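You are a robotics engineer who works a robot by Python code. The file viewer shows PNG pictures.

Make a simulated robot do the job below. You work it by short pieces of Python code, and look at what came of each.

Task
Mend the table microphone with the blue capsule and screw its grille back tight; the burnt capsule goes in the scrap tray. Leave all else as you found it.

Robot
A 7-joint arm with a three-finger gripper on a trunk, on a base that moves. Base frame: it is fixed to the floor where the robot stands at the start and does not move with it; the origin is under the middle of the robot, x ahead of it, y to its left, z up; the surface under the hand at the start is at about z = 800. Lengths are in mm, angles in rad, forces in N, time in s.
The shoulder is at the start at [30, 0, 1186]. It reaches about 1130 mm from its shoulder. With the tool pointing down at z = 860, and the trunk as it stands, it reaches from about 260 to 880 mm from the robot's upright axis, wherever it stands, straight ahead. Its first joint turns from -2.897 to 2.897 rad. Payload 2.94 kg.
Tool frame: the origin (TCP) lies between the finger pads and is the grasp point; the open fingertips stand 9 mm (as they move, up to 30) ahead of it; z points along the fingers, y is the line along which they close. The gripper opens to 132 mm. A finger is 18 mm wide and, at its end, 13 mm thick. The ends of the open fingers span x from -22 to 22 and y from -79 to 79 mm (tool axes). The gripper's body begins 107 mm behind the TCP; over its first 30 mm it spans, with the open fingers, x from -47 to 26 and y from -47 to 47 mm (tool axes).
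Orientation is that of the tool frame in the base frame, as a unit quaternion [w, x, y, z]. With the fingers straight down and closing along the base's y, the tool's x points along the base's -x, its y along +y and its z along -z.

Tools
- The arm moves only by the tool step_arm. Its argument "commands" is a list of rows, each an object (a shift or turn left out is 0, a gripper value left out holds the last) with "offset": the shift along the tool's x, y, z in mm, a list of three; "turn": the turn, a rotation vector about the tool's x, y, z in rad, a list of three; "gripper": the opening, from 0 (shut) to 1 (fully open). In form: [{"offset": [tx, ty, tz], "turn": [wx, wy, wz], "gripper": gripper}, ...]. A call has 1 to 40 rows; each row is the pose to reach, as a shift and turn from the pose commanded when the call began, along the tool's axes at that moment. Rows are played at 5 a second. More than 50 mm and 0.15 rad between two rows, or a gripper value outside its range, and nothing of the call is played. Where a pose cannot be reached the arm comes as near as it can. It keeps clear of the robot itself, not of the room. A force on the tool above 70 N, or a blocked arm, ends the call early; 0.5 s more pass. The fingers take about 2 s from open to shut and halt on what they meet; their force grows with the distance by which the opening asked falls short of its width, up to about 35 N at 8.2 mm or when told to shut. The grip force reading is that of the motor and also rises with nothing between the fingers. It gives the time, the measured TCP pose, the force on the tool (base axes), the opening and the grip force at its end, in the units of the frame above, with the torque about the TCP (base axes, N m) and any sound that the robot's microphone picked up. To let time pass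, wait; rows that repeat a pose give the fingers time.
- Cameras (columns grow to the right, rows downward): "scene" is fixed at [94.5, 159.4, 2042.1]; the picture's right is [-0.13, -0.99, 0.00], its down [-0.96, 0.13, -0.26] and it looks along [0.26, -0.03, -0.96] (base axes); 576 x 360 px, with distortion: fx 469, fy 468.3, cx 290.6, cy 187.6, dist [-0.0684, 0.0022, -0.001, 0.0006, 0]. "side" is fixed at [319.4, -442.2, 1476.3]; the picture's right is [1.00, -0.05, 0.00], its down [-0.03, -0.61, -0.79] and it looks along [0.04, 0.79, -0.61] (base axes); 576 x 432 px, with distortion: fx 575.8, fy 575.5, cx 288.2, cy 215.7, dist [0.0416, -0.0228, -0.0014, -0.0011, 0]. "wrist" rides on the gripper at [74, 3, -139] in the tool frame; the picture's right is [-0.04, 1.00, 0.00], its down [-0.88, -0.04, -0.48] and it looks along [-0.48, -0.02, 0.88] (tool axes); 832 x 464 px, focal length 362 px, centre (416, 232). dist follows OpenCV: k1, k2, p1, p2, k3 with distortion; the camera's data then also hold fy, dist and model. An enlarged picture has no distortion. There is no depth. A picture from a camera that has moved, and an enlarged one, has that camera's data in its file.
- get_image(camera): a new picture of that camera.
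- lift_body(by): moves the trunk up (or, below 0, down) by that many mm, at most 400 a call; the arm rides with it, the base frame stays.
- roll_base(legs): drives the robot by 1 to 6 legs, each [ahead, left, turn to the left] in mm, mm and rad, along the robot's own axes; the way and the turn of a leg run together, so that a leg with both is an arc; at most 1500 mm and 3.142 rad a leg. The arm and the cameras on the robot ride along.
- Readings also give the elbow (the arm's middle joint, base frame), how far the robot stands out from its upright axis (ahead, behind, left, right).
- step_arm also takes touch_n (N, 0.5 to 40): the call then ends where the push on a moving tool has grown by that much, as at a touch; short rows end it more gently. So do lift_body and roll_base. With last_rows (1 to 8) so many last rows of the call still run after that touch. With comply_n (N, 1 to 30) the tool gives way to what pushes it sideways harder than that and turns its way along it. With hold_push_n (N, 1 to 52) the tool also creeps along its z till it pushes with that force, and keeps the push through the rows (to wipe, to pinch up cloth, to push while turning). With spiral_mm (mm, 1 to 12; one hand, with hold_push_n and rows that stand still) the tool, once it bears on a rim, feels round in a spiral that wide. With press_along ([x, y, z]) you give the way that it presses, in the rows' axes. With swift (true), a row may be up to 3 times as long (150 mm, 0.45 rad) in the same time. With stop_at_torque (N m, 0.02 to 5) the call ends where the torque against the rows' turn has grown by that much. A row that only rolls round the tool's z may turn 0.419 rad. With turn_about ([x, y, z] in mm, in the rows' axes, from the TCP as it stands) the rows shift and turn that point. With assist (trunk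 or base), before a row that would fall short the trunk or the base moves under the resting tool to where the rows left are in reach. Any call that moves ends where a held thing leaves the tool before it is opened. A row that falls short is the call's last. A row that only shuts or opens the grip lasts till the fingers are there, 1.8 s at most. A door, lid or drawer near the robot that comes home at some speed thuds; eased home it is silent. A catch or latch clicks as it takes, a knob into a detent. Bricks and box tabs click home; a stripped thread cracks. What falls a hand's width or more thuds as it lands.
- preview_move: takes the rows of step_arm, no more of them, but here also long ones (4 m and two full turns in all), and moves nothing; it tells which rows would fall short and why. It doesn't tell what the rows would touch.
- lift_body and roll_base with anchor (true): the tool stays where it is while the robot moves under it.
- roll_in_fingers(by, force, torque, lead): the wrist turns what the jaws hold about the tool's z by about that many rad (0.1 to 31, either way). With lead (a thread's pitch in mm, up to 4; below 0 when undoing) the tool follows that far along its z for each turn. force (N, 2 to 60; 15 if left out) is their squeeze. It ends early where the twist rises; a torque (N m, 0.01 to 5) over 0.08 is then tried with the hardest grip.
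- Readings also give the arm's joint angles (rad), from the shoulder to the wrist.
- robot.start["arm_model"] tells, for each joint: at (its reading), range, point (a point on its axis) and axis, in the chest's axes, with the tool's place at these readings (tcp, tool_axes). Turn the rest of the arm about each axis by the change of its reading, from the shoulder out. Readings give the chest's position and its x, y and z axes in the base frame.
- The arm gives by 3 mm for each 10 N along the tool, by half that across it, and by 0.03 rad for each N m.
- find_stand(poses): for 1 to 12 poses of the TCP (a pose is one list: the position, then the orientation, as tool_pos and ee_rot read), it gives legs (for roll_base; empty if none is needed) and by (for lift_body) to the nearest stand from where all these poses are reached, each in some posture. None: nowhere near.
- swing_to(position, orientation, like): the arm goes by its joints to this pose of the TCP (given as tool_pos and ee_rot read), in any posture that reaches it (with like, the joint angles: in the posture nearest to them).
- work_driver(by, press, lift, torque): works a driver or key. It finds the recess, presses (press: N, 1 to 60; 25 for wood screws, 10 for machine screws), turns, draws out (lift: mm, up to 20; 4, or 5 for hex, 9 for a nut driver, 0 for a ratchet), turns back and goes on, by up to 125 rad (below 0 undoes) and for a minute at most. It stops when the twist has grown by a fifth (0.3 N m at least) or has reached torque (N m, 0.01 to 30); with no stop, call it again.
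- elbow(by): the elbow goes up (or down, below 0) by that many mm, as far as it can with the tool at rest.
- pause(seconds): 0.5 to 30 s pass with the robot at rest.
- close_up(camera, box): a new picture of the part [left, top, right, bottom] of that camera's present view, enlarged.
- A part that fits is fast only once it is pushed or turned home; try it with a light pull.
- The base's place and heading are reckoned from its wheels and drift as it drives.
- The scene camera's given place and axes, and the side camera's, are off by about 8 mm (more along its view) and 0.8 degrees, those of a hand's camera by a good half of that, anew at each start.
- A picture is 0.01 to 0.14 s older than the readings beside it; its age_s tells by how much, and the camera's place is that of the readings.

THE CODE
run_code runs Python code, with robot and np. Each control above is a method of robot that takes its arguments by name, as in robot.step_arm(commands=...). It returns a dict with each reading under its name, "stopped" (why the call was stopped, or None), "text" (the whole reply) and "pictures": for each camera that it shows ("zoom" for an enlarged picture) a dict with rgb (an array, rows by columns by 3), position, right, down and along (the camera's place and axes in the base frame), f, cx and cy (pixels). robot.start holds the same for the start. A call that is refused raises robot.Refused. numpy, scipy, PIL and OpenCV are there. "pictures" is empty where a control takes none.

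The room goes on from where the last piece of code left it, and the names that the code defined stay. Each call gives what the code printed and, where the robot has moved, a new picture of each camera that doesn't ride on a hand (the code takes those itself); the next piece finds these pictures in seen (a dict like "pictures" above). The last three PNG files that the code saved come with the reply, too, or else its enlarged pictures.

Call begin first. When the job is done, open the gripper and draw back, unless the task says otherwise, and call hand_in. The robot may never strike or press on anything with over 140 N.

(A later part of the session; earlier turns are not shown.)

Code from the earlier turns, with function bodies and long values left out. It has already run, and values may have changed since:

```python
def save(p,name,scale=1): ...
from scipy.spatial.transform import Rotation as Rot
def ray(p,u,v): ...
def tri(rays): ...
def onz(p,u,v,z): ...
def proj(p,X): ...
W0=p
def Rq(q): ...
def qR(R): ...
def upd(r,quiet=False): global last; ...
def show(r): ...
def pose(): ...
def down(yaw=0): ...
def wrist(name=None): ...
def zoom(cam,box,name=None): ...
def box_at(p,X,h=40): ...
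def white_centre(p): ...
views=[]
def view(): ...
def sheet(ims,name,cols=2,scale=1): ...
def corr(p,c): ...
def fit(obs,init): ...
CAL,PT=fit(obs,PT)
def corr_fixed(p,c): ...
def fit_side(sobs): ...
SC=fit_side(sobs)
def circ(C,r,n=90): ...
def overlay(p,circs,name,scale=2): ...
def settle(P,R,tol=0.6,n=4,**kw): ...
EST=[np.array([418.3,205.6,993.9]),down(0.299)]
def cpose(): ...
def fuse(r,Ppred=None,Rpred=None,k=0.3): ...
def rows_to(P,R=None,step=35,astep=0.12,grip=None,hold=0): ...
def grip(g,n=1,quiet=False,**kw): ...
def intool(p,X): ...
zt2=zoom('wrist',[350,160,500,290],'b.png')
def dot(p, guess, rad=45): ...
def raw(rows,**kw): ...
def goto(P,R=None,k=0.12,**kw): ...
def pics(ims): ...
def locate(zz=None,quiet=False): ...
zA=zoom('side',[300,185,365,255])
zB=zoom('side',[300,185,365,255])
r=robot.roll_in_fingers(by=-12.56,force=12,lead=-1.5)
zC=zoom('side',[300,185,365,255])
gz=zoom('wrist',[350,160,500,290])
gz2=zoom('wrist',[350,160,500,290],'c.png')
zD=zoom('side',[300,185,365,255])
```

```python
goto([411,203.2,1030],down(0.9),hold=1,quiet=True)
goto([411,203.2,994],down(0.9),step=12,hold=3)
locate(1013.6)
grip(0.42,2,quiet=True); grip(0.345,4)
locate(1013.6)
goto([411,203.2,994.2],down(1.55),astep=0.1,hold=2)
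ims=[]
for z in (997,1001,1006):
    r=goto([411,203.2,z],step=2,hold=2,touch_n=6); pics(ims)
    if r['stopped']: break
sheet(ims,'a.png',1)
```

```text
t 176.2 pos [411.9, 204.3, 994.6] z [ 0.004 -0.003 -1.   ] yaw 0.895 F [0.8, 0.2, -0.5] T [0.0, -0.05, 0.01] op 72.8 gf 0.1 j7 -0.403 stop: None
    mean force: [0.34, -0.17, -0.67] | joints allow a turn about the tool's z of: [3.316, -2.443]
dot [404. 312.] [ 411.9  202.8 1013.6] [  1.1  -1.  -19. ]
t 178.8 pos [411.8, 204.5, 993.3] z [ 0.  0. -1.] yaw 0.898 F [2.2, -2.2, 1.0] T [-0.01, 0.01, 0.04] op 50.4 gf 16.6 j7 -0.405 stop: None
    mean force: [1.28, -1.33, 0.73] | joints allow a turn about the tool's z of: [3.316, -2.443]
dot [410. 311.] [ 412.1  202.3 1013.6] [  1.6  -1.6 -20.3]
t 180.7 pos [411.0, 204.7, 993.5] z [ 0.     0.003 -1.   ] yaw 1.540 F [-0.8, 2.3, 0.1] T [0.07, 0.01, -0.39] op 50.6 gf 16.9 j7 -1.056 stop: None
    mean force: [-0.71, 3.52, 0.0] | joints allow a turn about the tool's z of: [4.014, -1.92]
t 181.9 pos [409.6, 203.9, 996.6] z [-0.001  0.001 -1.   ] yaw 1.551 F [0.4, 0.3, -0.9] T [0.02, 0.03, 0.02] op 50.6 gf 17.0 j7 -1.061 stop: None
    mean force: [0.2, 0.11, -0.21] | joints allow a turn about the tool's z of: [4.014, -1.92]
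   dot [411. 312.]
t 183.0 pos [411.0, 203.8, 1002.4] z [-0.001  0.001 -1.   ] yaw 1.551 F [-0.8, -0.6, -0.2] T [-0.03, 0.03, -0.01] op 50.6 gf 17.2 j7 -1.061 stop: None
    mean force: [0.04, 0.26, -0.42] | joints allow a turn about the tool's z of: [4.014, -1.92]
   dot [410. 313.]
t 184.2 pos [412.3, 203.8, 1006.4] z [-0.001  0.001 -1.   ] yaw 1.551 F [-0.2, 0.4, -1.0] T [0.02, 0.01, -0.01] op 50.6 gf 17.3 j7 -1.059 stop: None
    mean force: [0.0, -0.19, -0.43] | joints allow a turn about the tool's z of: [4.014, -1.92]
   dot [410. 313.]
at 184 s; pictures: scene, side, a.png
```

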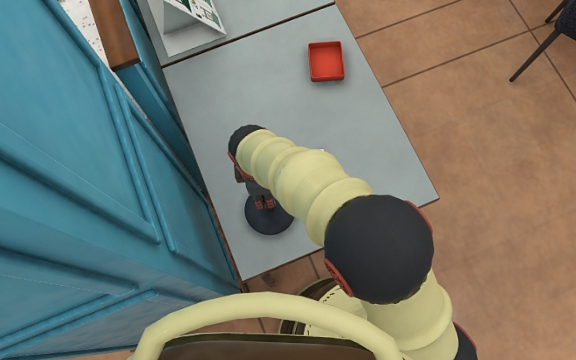

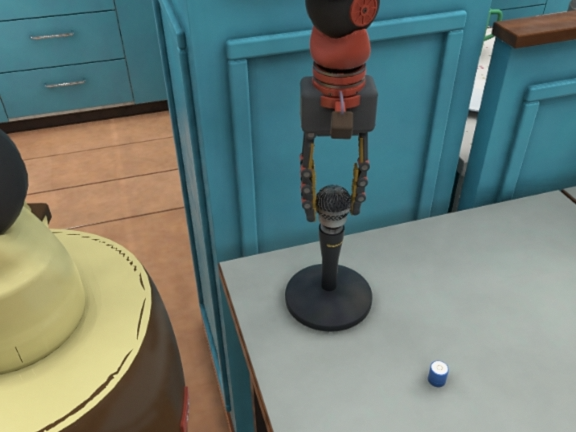

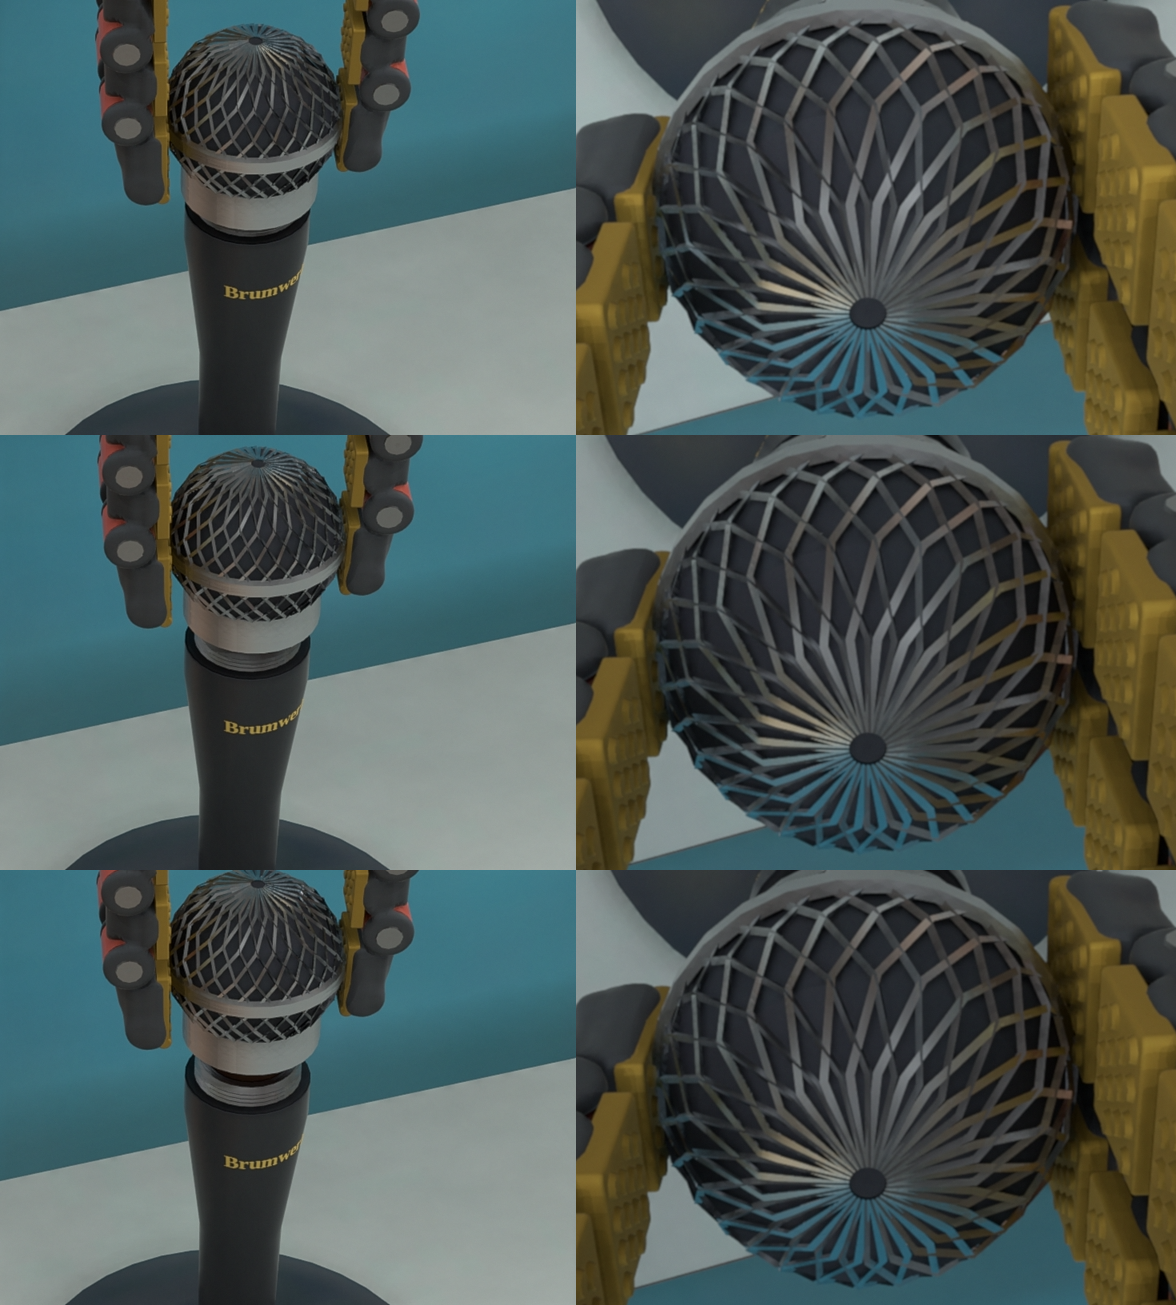

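```python
for z in (1016,1030,1060):
    r=goto([411,203.2,z],step=4,hold=1,touch_n=6)
    zz=zoom('wrist',[350,160,500,290]); print(dot(zz,(412,313),50))
    if r['stopped']: break
zoom('side',[290,130,380,255],'a.png'); zN=zoom('side',[305,200,360,250],'b.png')
```

```text
t 185.2 pos [412.3, 201.9, 1014.6] z [-0.001  0.001 -1.   ] yaw 1.551 F [0.2, -0.1, -0.8] T [0.01, -0.03, 0.02] op 50.6 gf 17.1 j7 -1.063 stop: None
    joints allow a turn about the tool's z of: [4.014, -1.92]
[410. 313.]
t 186.4 pos [411.7, 203.6, 1029.4] z [-0.001  0.001 -1.   ] yaw 1.551 F [0.6, 0.2, -1.3] T [0.0, 0.04, 0.02] op 50.6 gf 17.0 j7 -1.061 stop: None
    joints allow a turn about the tool's z of: [4.014, -1.92]
[408. 314.]
t 188.4 pos [411.2, 203.8, 1060.9] z [-0.001  0.001 -1.   ] yaw 1.551 F [-0.2, -1.1, -1.4] T [-0.01, 0.01, 0.01] op 50.6 gf 17.1 j7 -1.065 stop: None
    joints allow a turn about the tool's z of: [4.014, -1.92]
[404. 314.]
at 188 s; pictures: scene, side, a.png, b.png
```

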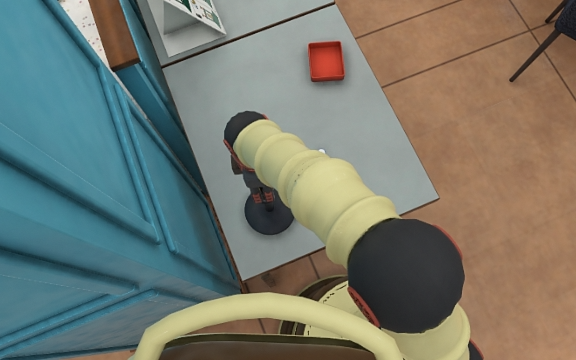

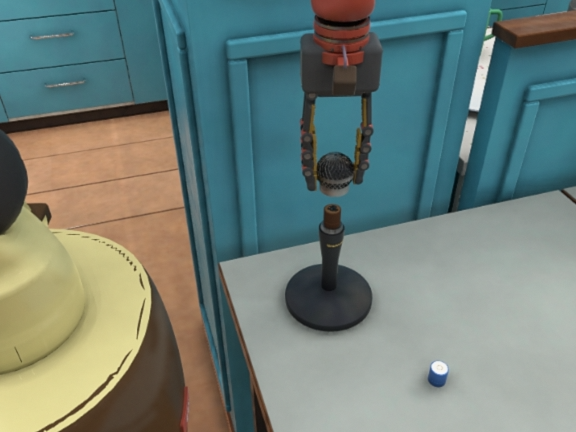

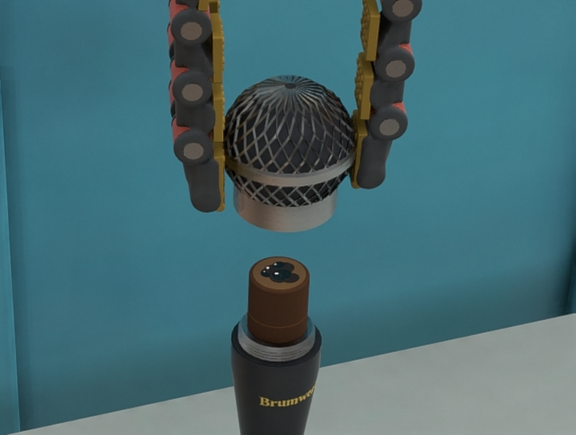

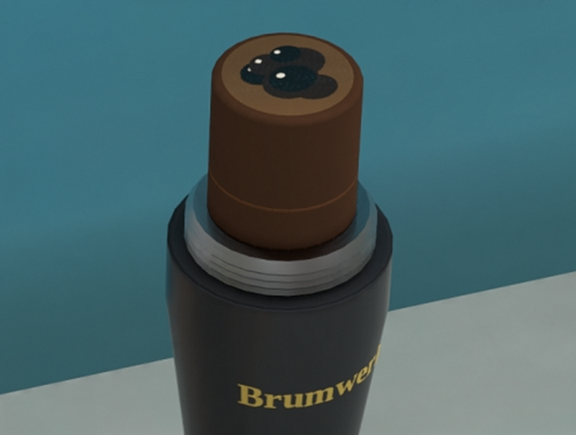

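```python
GP=np.array([450.,30.])
def gdot():
    zz=zoom('wrist',[350,160,500,290]); uv=dot(zz,(408,313),50); print('  dot',uv); return zz
r=goto([GP[0],GP[1],1050],step=30,hold=0); gdot()
if not r['stopped']:
    r=goto([GP[0],GP[1],856],step=30,hold=1); save(gdot(),'b.png')
    zs_=corr_fixed(zoom('side',[310,330,430,432],'a.png'),SC)
```

```text
t 190.2 pos [447.5, 30.8, 1051.0] z [ 0.001 -0.001 -1.   ] yaw 1.551 F [-0.7, 0.2, -0.6] T [0.0, 0.01, -0.02] op 50.6 gf 16.5 j7 -1.48 stop: None
    joints allow a turn about the tool's z of: [4.363, -1.396]
  dot [400. 314.]
t 192.4 pos [451.1, 32.2, 856.2] z [ 0.001  0.001 -1.   ] yaw 1.551 F [0.9, 0.4, -0.2] T [-0.01, 0.02, -0.01] op 50.6 gf 17.1 j7 -1.478 stop: None
    joints allow a turn about the tool's z of: [4.363, -1.396]
  dot [402. 313.]
at 192 s; pictures: scene, side, b.png, a.png
```

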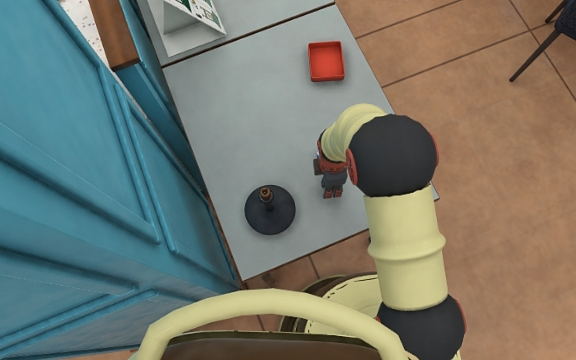

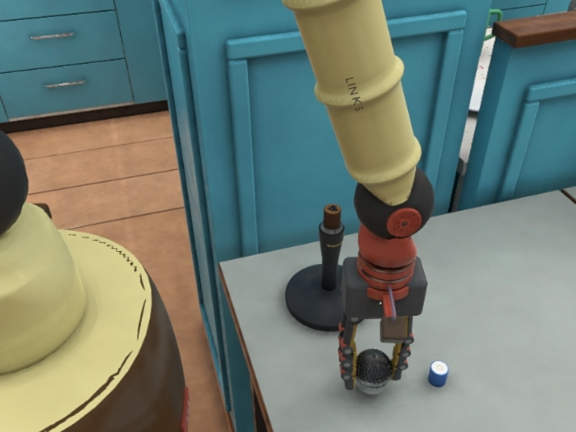

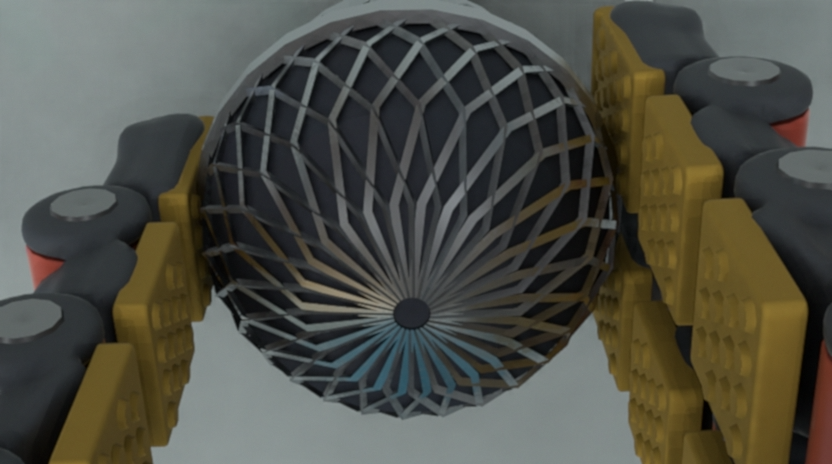

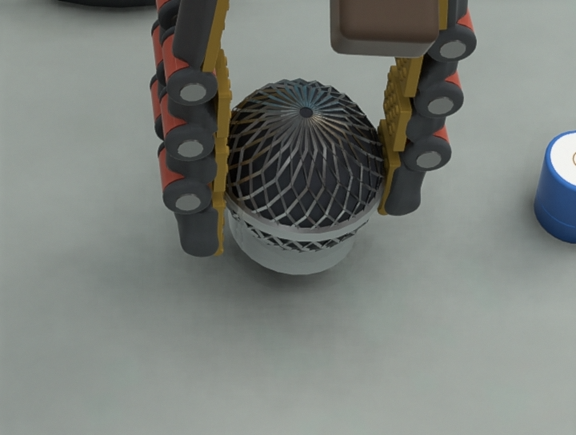

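```python
r=goto([GP[0],GP[1],834],step=1.5,hold=1,touch_n=2.5)
gz=zoom('wrist',[350,160,500,290],'b.png'); zoom('side',[310,330,430,432],'a.png')
```

```text
t 195.6 pos [449.6, 29.3, 839.9] z [-0.001  0.001 -1.   ] yaw 1.551 F [-0.3, -1.0, -1.0] T [0.01, -0.02, 0.03] op 50.6 gf 16.9 j7 -1.485 stop: stopped in row 14: the force on the tool changed by as much as was asked; the commanded pose now lies on the row's line, as far along as the tool got
    joints allow a turn about the tool's z of: [4.363, -1.396] | stopped in row 14: the force on the tool changed by as much as was asked; the commanded pose now lies on the row's line, as far along as the tool got
at 196 s; pictures: scene, side, b.png, a.png
```

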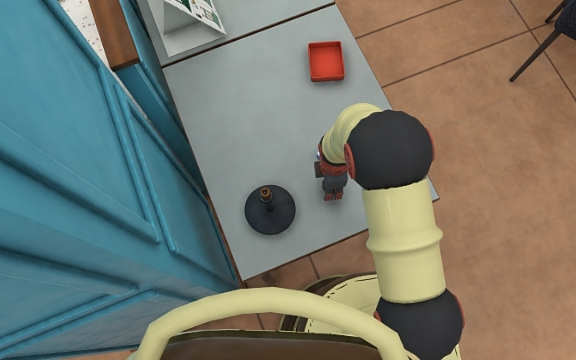

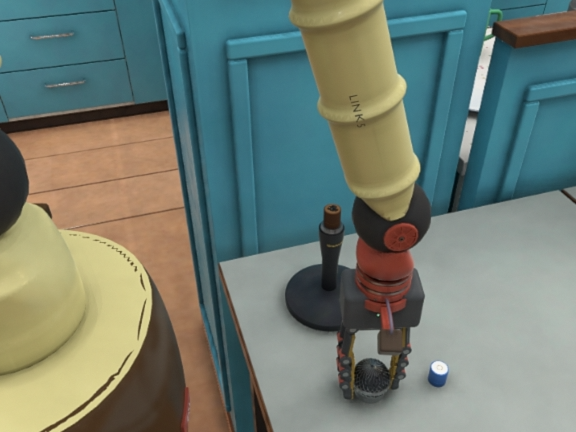

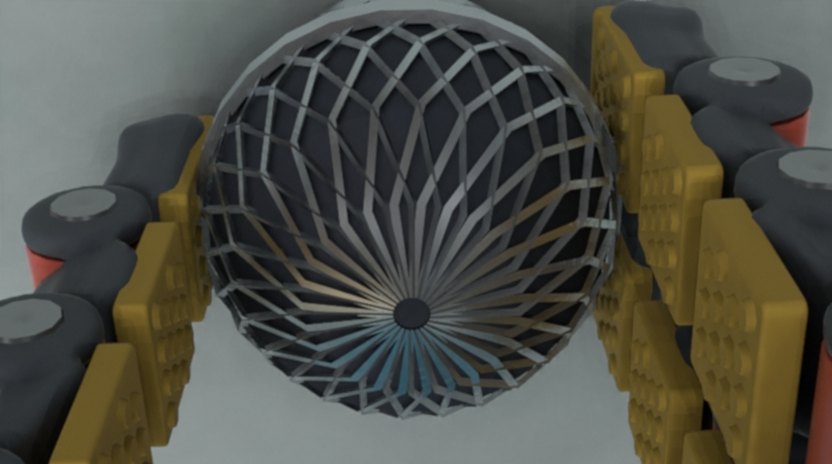

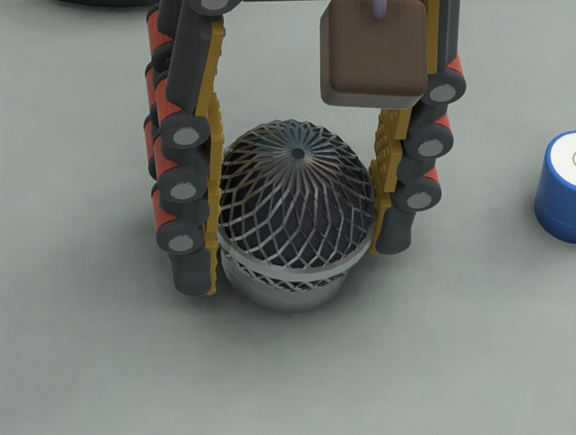

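```python
r=goto(EST[0]+[0,0,-1.5],step=1,hold=3,k=0)
if r['mean force'][2]<1.5: r=goto(EST[0]+[0,0,-1.5],step=1,hold=3,k=0)
```

```text
t 196.6 pos [450.2, 30.5, 839.6] z [-0.001  0.001 -1.   ] yaw 1.551 F [-1.0, 0.4, 4.8] T [0.0, 0.02, 0.04] op 50.6 gf 17.2 j7 -1.484 stop: None
    mean force: [-0.41, -0.1, 4.17] | joints allow a turn about the tool's z of: [4.363, -1.396]
at 197 s; pictures: scene, side
```

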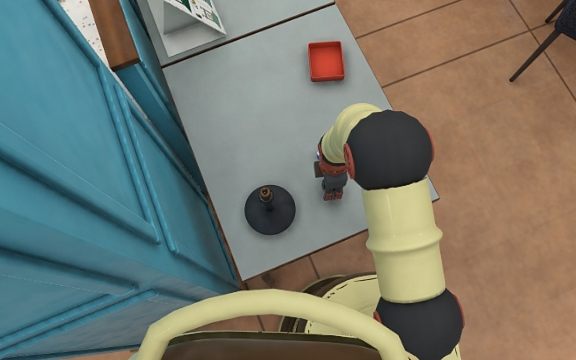

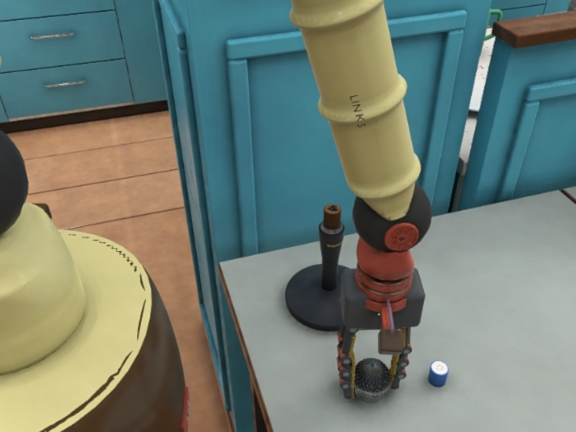

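```python
goto(EST[0]+[0,0,0.8],hold=1,k=0,quiet=True)
grip(0.40,2,quiet=True); grip(0.52,2)
goto([GP[0],GP[1],900],step=15,hold=1,quiet=True)
goto([GP[0],GP[1],1050],hold=1)
goto([411,203,1040],down(1.55),hold=3)
wA=wrist(); zb1=zoom('wrist',box_at(wA,[411,203,980],40))
goto([411,203,1040],down(0.3),hold=3)
wB=wrist(); zb2=zoom('wrist',box_at(wB,[411,203,980],40))
sheet([zb1['rgb'],zb2['rgb']],'a.png')
q=corr_fixed(zN,SC)
overlay(q,[([411.3,203.5,954.5],19),([411.3,203.5,962],16),([411.3,203.5,988],12.3)],'b.png')
```

```text
t 198.9 pos [450.0, 30.5, 838.6] z [-0.003  0.    -1.   ] yaw 1.551 F [-0.8, -0.5, -0.5] T [-0.03, -0.04, -0.01] op 68.8 gf 0.0 j7 -1.477 stop: None
    mean force: [0.26, 0.12, 0.17] | joints allow a turn about the tool's z of: [4.363, -1.396]
t 202.3 pos [449.2, 29.8, 1049.3] z [-0.003  0.    -1.   ] yaw 1.551 F [0.3, -0.4, -0.2] T [-0.02, 0.0, 0.02] op 68.8 gf 0.0 j7 -1.478 stop: None
    joints allow a turn about the tool's z of: [4.363, -1.396]
t 204.2 pos [411.2, 205.0, 1039.8] z [-0.001 -0.004 -1.   ] yaw 1.548 F [-0.7, 0.0, -0.4] T [-0.02, 0.01, 0.01] op 68.8 gf 0.0 j7 -1.054 stop: None
    mean force: [-0.59, 0.75, 0.28] | joints allow a turn about the tool's z of: [4.014, -1.92]
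t 207.1 pos [411.3, 203.9, 1038.9] z [ 0.001 -0.004 -1.   ] yaw 0.297 F [-0.4, -0.1, 0.4] T [0.01, 0.0, 0.01] op 68.8 gf 0.1 j7 0.194 stop: None
    mean force: [0.03, -0.05, 0.13] | joints allow a turn about the tool's z of: [2.793, -3.142]
at 207 s; pictures: scene, side, a.png, b.png
```

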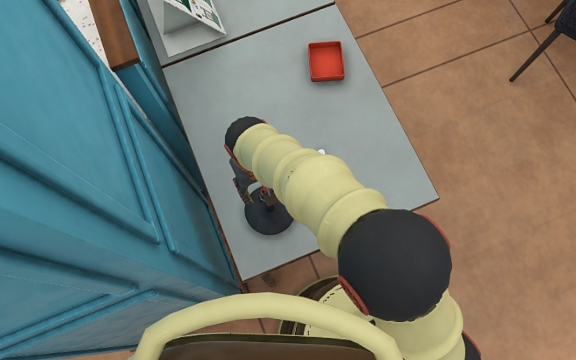

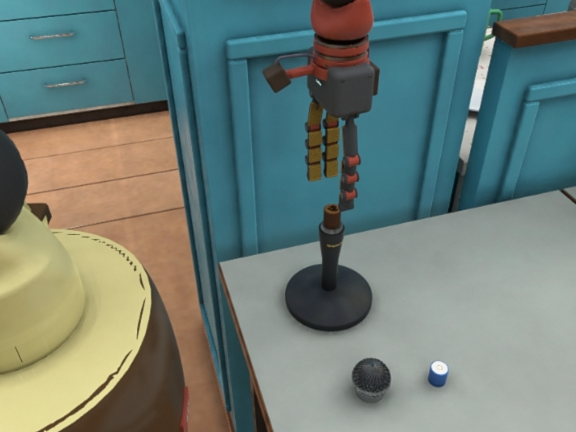

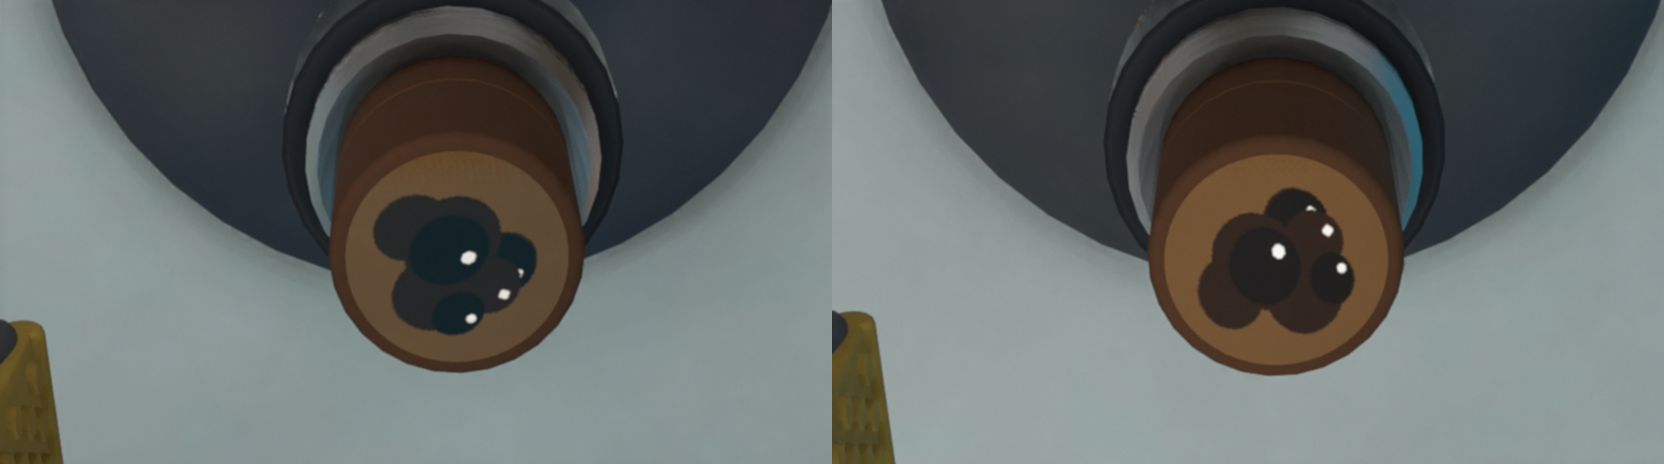

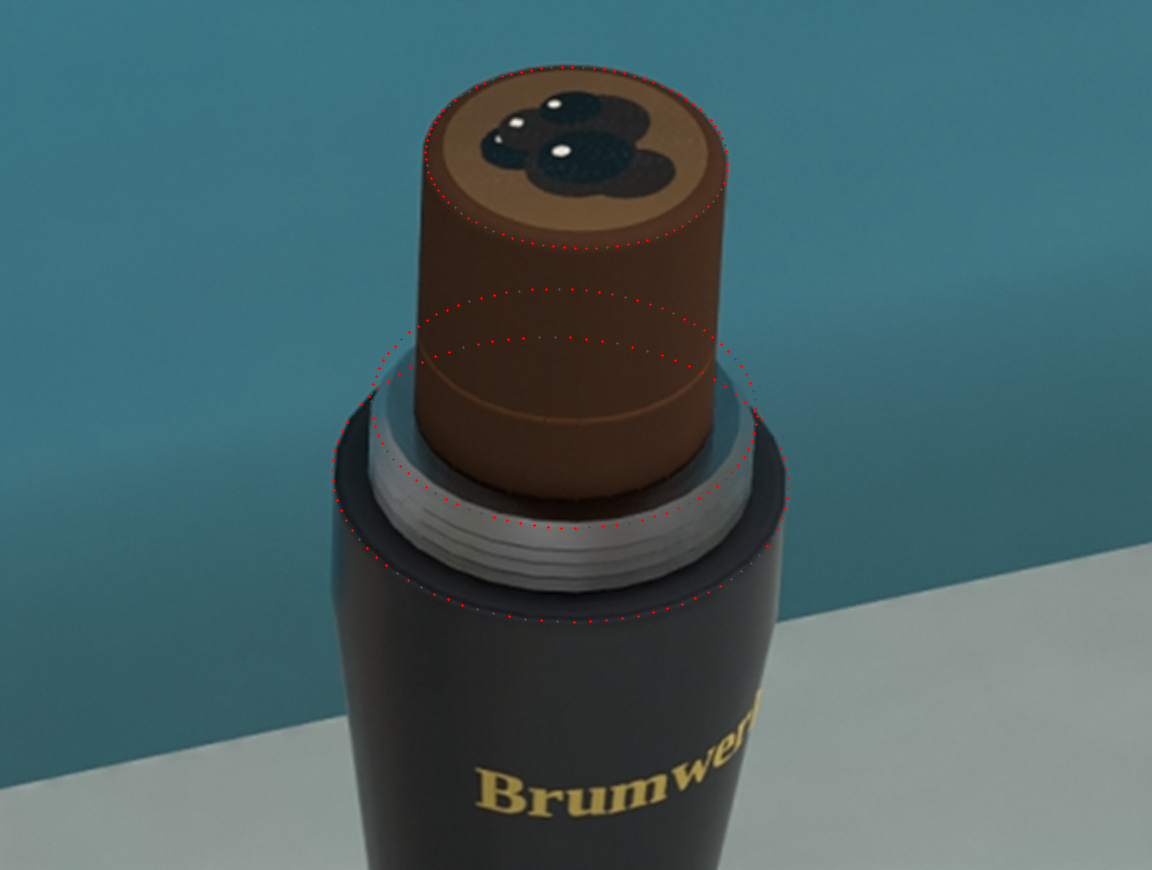

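```python
print(onz(corr(zb1,CAL),457,256,988.5),onz(corr(zb2,CAL),445,259.5,988.5))
NECK=np.array([411.3,203.4])
grip(0.34,2,quiet=True)
goto([NECK[0],NECK[1],1020],down(1.55),hold=1,quiet=True)
goto([NECK[0],NECK[1],991],down(1.55),step=8,hold=3,touch_n=5)
zc0=zoom('wrist',[360,150,490,260]); s0=zoom('side',[300,185,365,255])
grip(0.21,2,quiet=True); grip(0.145,4)
zc1=zoom('wrist',[360,150,490,260]); s1=zoom('side',[300,185,365,255])
sheet([zc0['rgb'],zc1['rgb']],'a.png'); sheet([s0['rgb'],s1['rgb']],'b.png')
```

```text
[409.90157665 202.67356177 988.5       ] [410.94618996 202.90351487 988.5       ]
t 212.8 pos [410.0, 203.2, 989.4] z [ 0.  0. -1.] yaw 1.548 F [-0.2, 0.7, 0.3] T [-0.05, 0.0, -0.01] op 44.7 gf 0.0 j7 -1.063 stop: None
    mean force: [0.01, -0.61, -0.14] | joints allow a turn about the tool's z of: [4.014, -1.92]
t 215.4 pos [410.7, 205.0, 990.1] z [ 0.004 -0.001 -1.   ] yaw 1.548 F [0.8, -1.2, 0.2] T [-0.02, 0.05, 0.0] op 24.4 gf 16.4 j7 -1.049 stop: None
    mean force: [0.52, 0.09, -0.14] | joints allow a turn about the tool's z of: [4.014, -1.92]
at 215 s; pictures: scene, side, a.png, b.png
```

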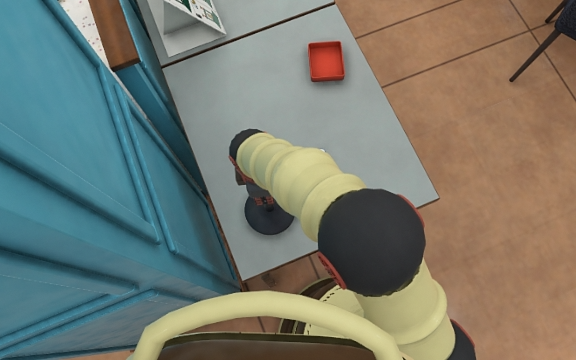

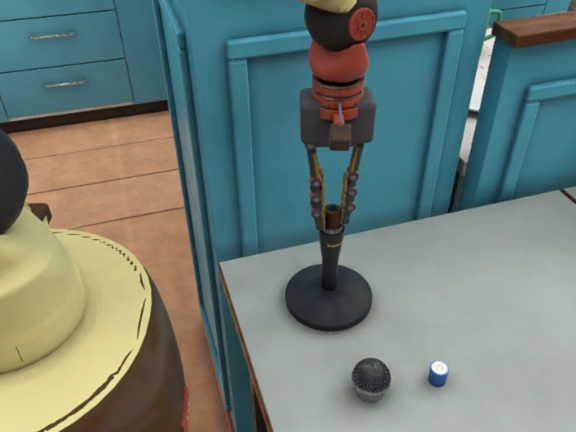

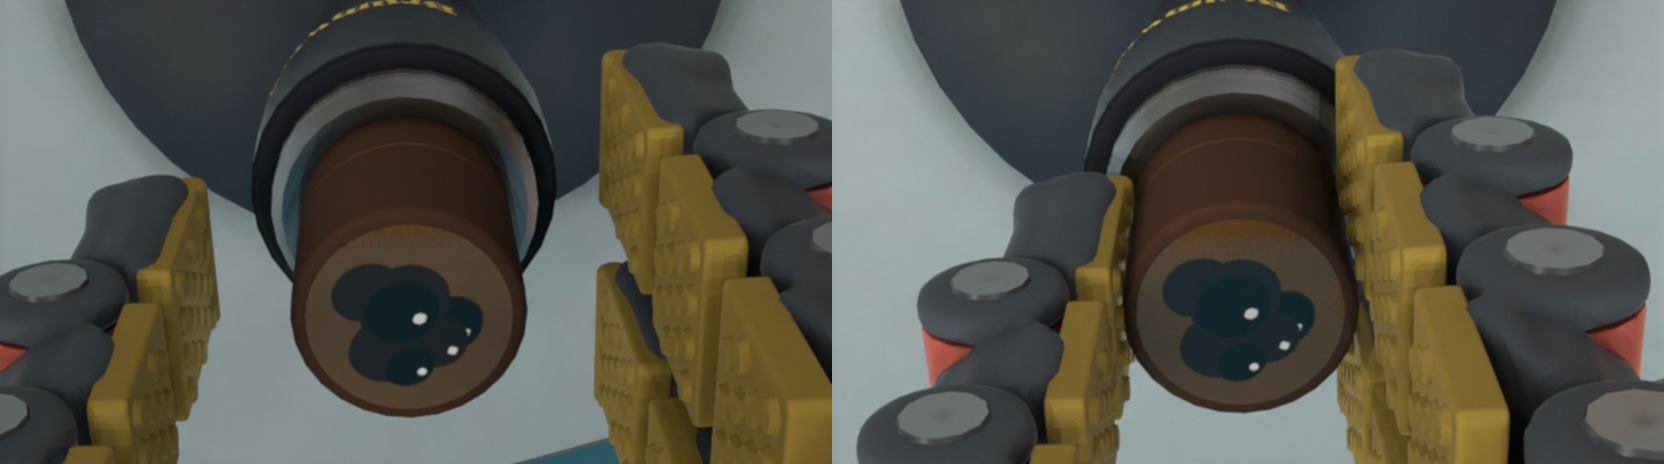

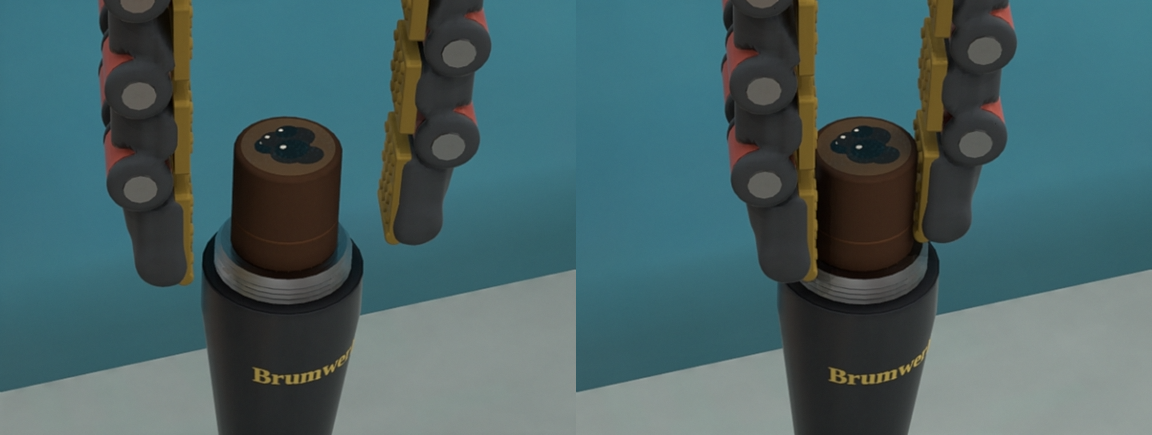

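```python
ims=[]
for dz in (1.5,1.5,1.5,2,4):
    r=goto(EST[0]+[0,0,dz],step=1,hold=3,k=0)
    ims.append(zoom('side',[300,185,365,255])['rgb'])
    if r['mean force'][2]<-9 or r['stopped']: break
sheet(ims,'a.png',3)
```

```text
t 216.5 pos [410.8, 204.9, 990.2] z [ 0.003 -0.    -1.   ] yaw 1.548 F [-1.3, 3.9, -5.6] T [0.05, 0.05, -0.01] op 24.4 gf 16.6 j7 -1.056 stop: None
    mean force: [-0.99, 3.58, -5.03] | joints allow a turn about the tool's z of: [4.014, -1.92]
t 217.6 pos [410.9, 204.8, 994.2] z [ 0.004 -0.001 -1.   ] yaw 1.548 F [-2.9, -0.2, -0.3] T [0.0, 0.07, -0.02] op 24.4 gf 16.4 j7 -1.051 stop: None
    mean force: [-2.1, 0.35, 0.04] | joints allow a turn about the tool's z of: [4.014, -1.92] | heard: pop
t 218.7 pos [410.8, 205.0, 994.4] z [ 0.004 -0.001 -1.   ] yaw 1.548 F [-1.1, 0.9, -1.1] T [0.0, 0.0, 0.0] op 24.4 gf 16.3 j7 -1.049 stop: None
    mean force: [-1.21, -0.36, -1.09] | joints allow a turn about the tool's z of: [4.014, -1.92]
t 219.8 pos [411.3, 203.8, 996.2] z [ 0.004 -0.001 -1.   ] yaw 1.548 F [1.0, -0.3, 0.2] T [-0.02, -0.03, 0.0] op 24.4 gf 16.2 j7 -1.051 stop: None
    mean force: [-0.2, 0.29, -0.05] | joints allow a turn about the tool's z of: [4.014, -1.92]
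t 221.3 pos [411.0, 204.3, 1001.5] z [ 0.004 -0.001 -1.   ] yaw 1.548 F [0.0, 0.5, 0.2] T [-0.01, 0.0, 0.04] op 24.4 gf 16.2 j7 -1.049 stop: None
    mean force: [-0.02, 0.02, -0.24] | joints allow a turn about the tool's z of: [4.014, -1.92]
at 221 s; pictures: scene, side, a.png
```

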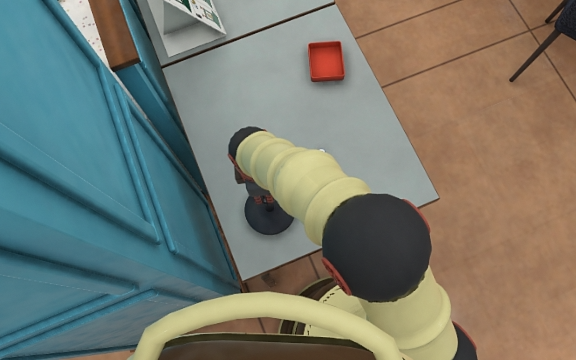

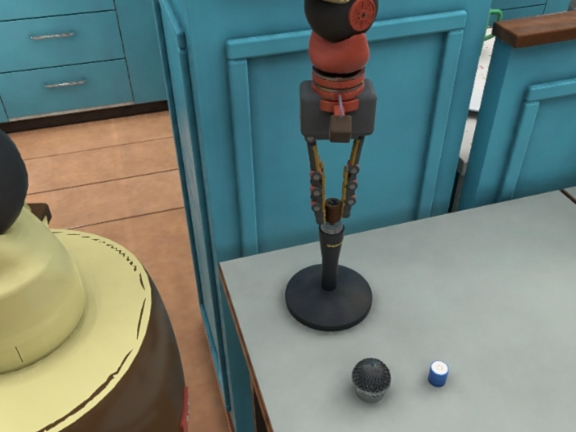

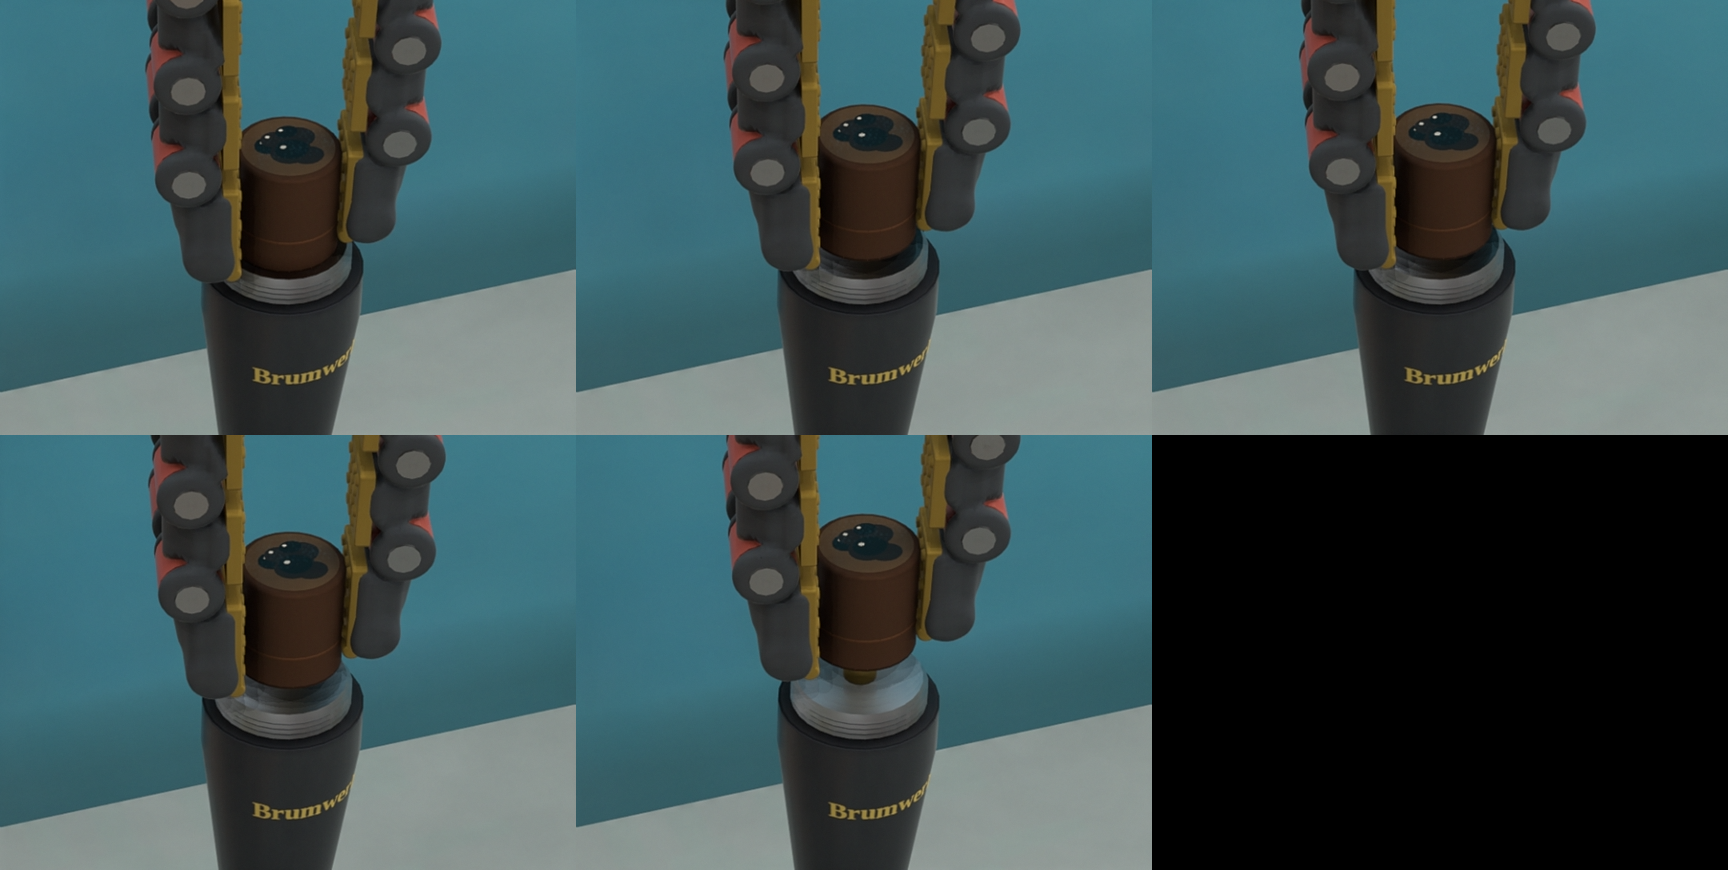

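```python
goto([NECK[0],NECK[1],1040],step=8,hold=2)
zP=zoom('side',[305,200,360,250],'a.png')
wP=wrist(); zPw=zoom('wrist',box_at(wP,[411,203,962],40),'b.png')
# tray rim corners from earlier views
v0=corr(views[0]['w'],CAL); v4=corr(views[4]['w'],CAL); v5=corr(views[5]['w'],CAL); vW=corr(W0,CAL)
goto([600,60,1040],down(0.5),hold=1,quiet=True)
goto([680,20,1000],down(0),hold=3)
wT=wrist('c.png')
```

```text
t 222.8 pos [411.4, 204.2, 1040.0] z [ 0.004 -0.001 -1.   ] yaw 1.548 F [-0.5, -0.3, 0.0] T [0.0, 0.01, 0.03] op 24.4 gf 16.6 j7 -1.051 stop: None
    mean force: [0.14, 0.29, 0.12] | joints allow a turn about the tool's z of: [4.014, -1.92]
t 227.5 pos [680.7, 20.3, 999.5] z [ 0.002 -0.002 -1.   ] yaw 0.002 F [-0.1, 0.8, -0.3] T [0.0, -0.01, 0.0] op 24.4 gf 16.0 j7 0.03 stop: None
    mean force: [0.32, -0.16, -0.71] | joints allow a turn about the tool's z of: [2.967, -2.967]
at 227 s; pictures: scene, side, a.png, b.png, c.png
```

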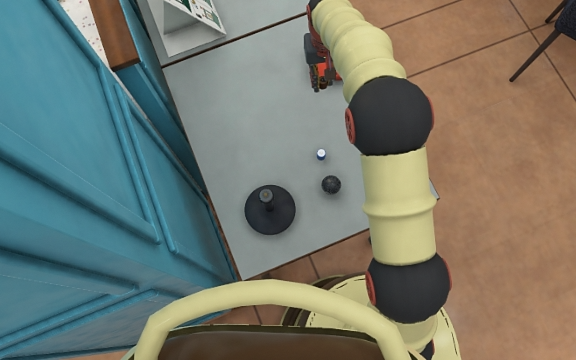

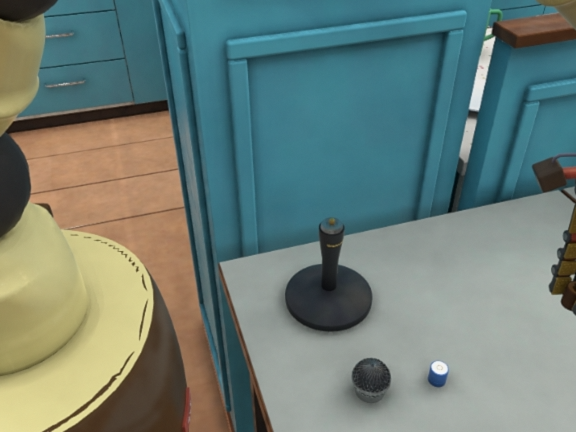

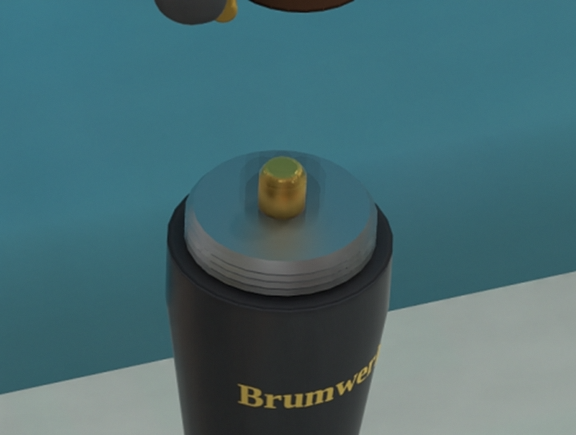

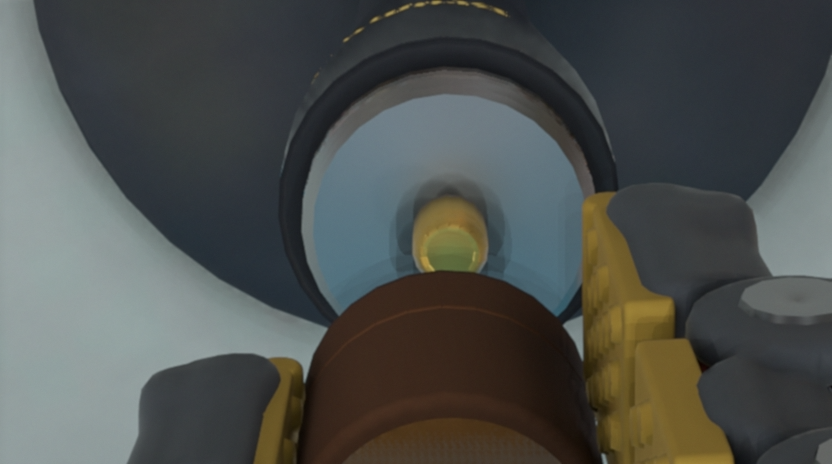

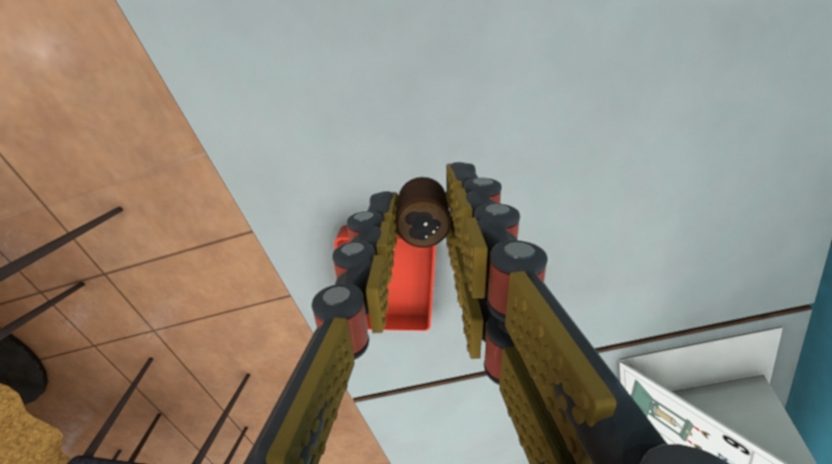

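```python
goto([680,110,1020],down(0),hold=3)
wT2=wrist('a.png')
zT=zoom('wrist',[200,190,400,350],'b.png')
zoom('wrist',[540,300,832,464],'c.png')
```

```text
t 228.9 pos [679.7, 109.5, 1018.9] z [ 0.  0. -1.] yaw 0.002 F [-0.5, -0.2, -0.2] T [0.02, 0.01, 0.01] op 24.4 gf 15.9 j7 0.164 stop: None
    mean force: [-0.26, 0.45, -0.2] | joints allow a turn about the tool's z of: [2.793, -3.142]
at 229 s; pictures: scene, side, a.png, b.png, c.png
```

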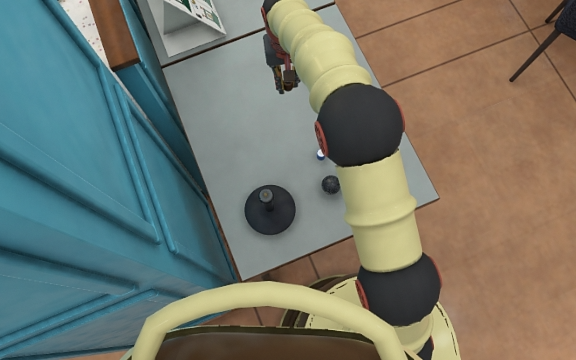

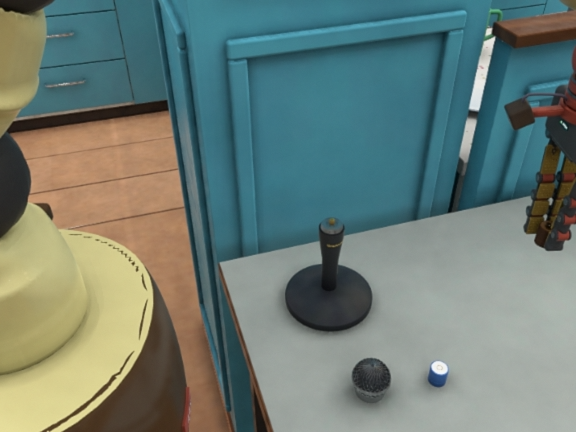

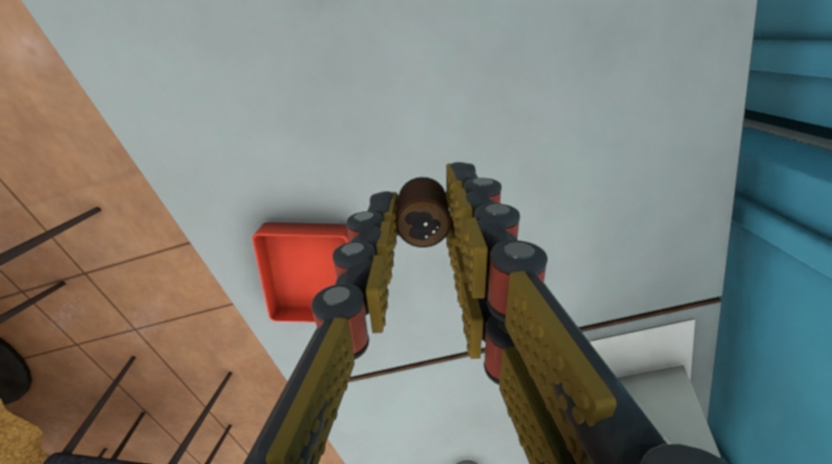

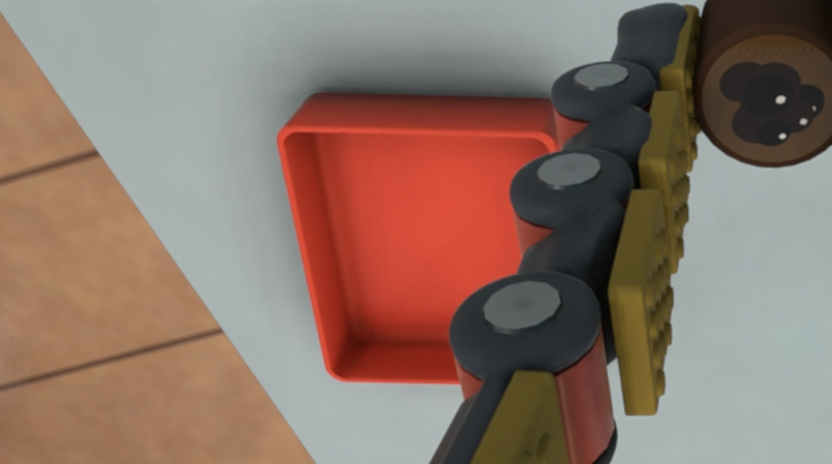

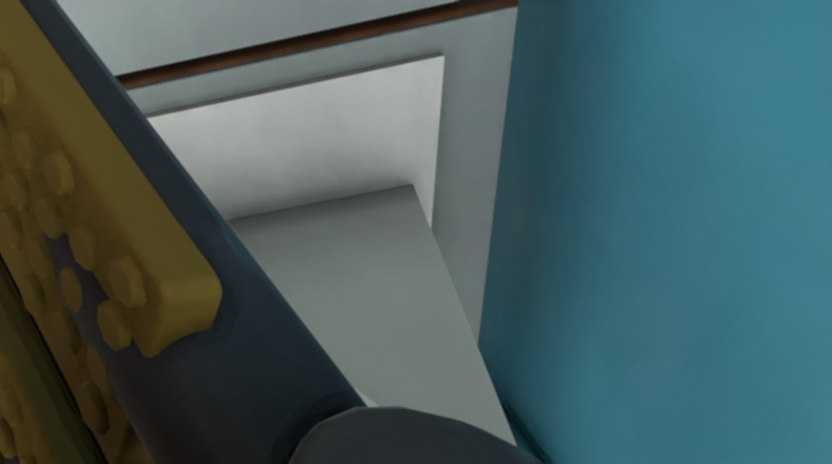

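```python
qT=corr(zT,CAL)
print(tri([ray(qT,279,129),ray(vW,409,311),ray(v0,348,313)]))
print(tri([ray(qT,332,382),ray(vW,408,364),ray(v0,351,366)]))
for zz in (830,835):
    C=[onz(v0,*uv,zz) for uv in [(348,313),(410,314),(408,367),(351,366)]]; print(np.round(C),np.mean(C,0))
TR=np.mean([onz(v0,*uv,833) for uv in [(348,313),(410,314),(408,367),(351,366)]],0)
r=robot.preview_move(commands=rows_to([TR[0],TR[1],900],down(0),step=500)+rows_to([TR[0],TR[1],834],down(0),step=500)); print(r['text'])
```

```text
(array([779.96427648, -68.51445959, 824.07160479]), [1.1, 0.6, 0.6])
(array([897.92699067, -77.01533415, 826.80800664]), [0.5, 1.2, 1.1])
[[775. -66. 830.]
 [781.  33. 830.]
 [902.  23. 830.]
 [895. -77. 830.]] [838.20323726 -21.63438746 830.        ]
[[770. -65. 835.]
 [777.  34. 835.]
 [896.  24. 835.]
 [890. -76. 835.]] [833.22187382 -20.71004691 835.        ]
every row is in reach
at 229 s; pictures: scene, side
```

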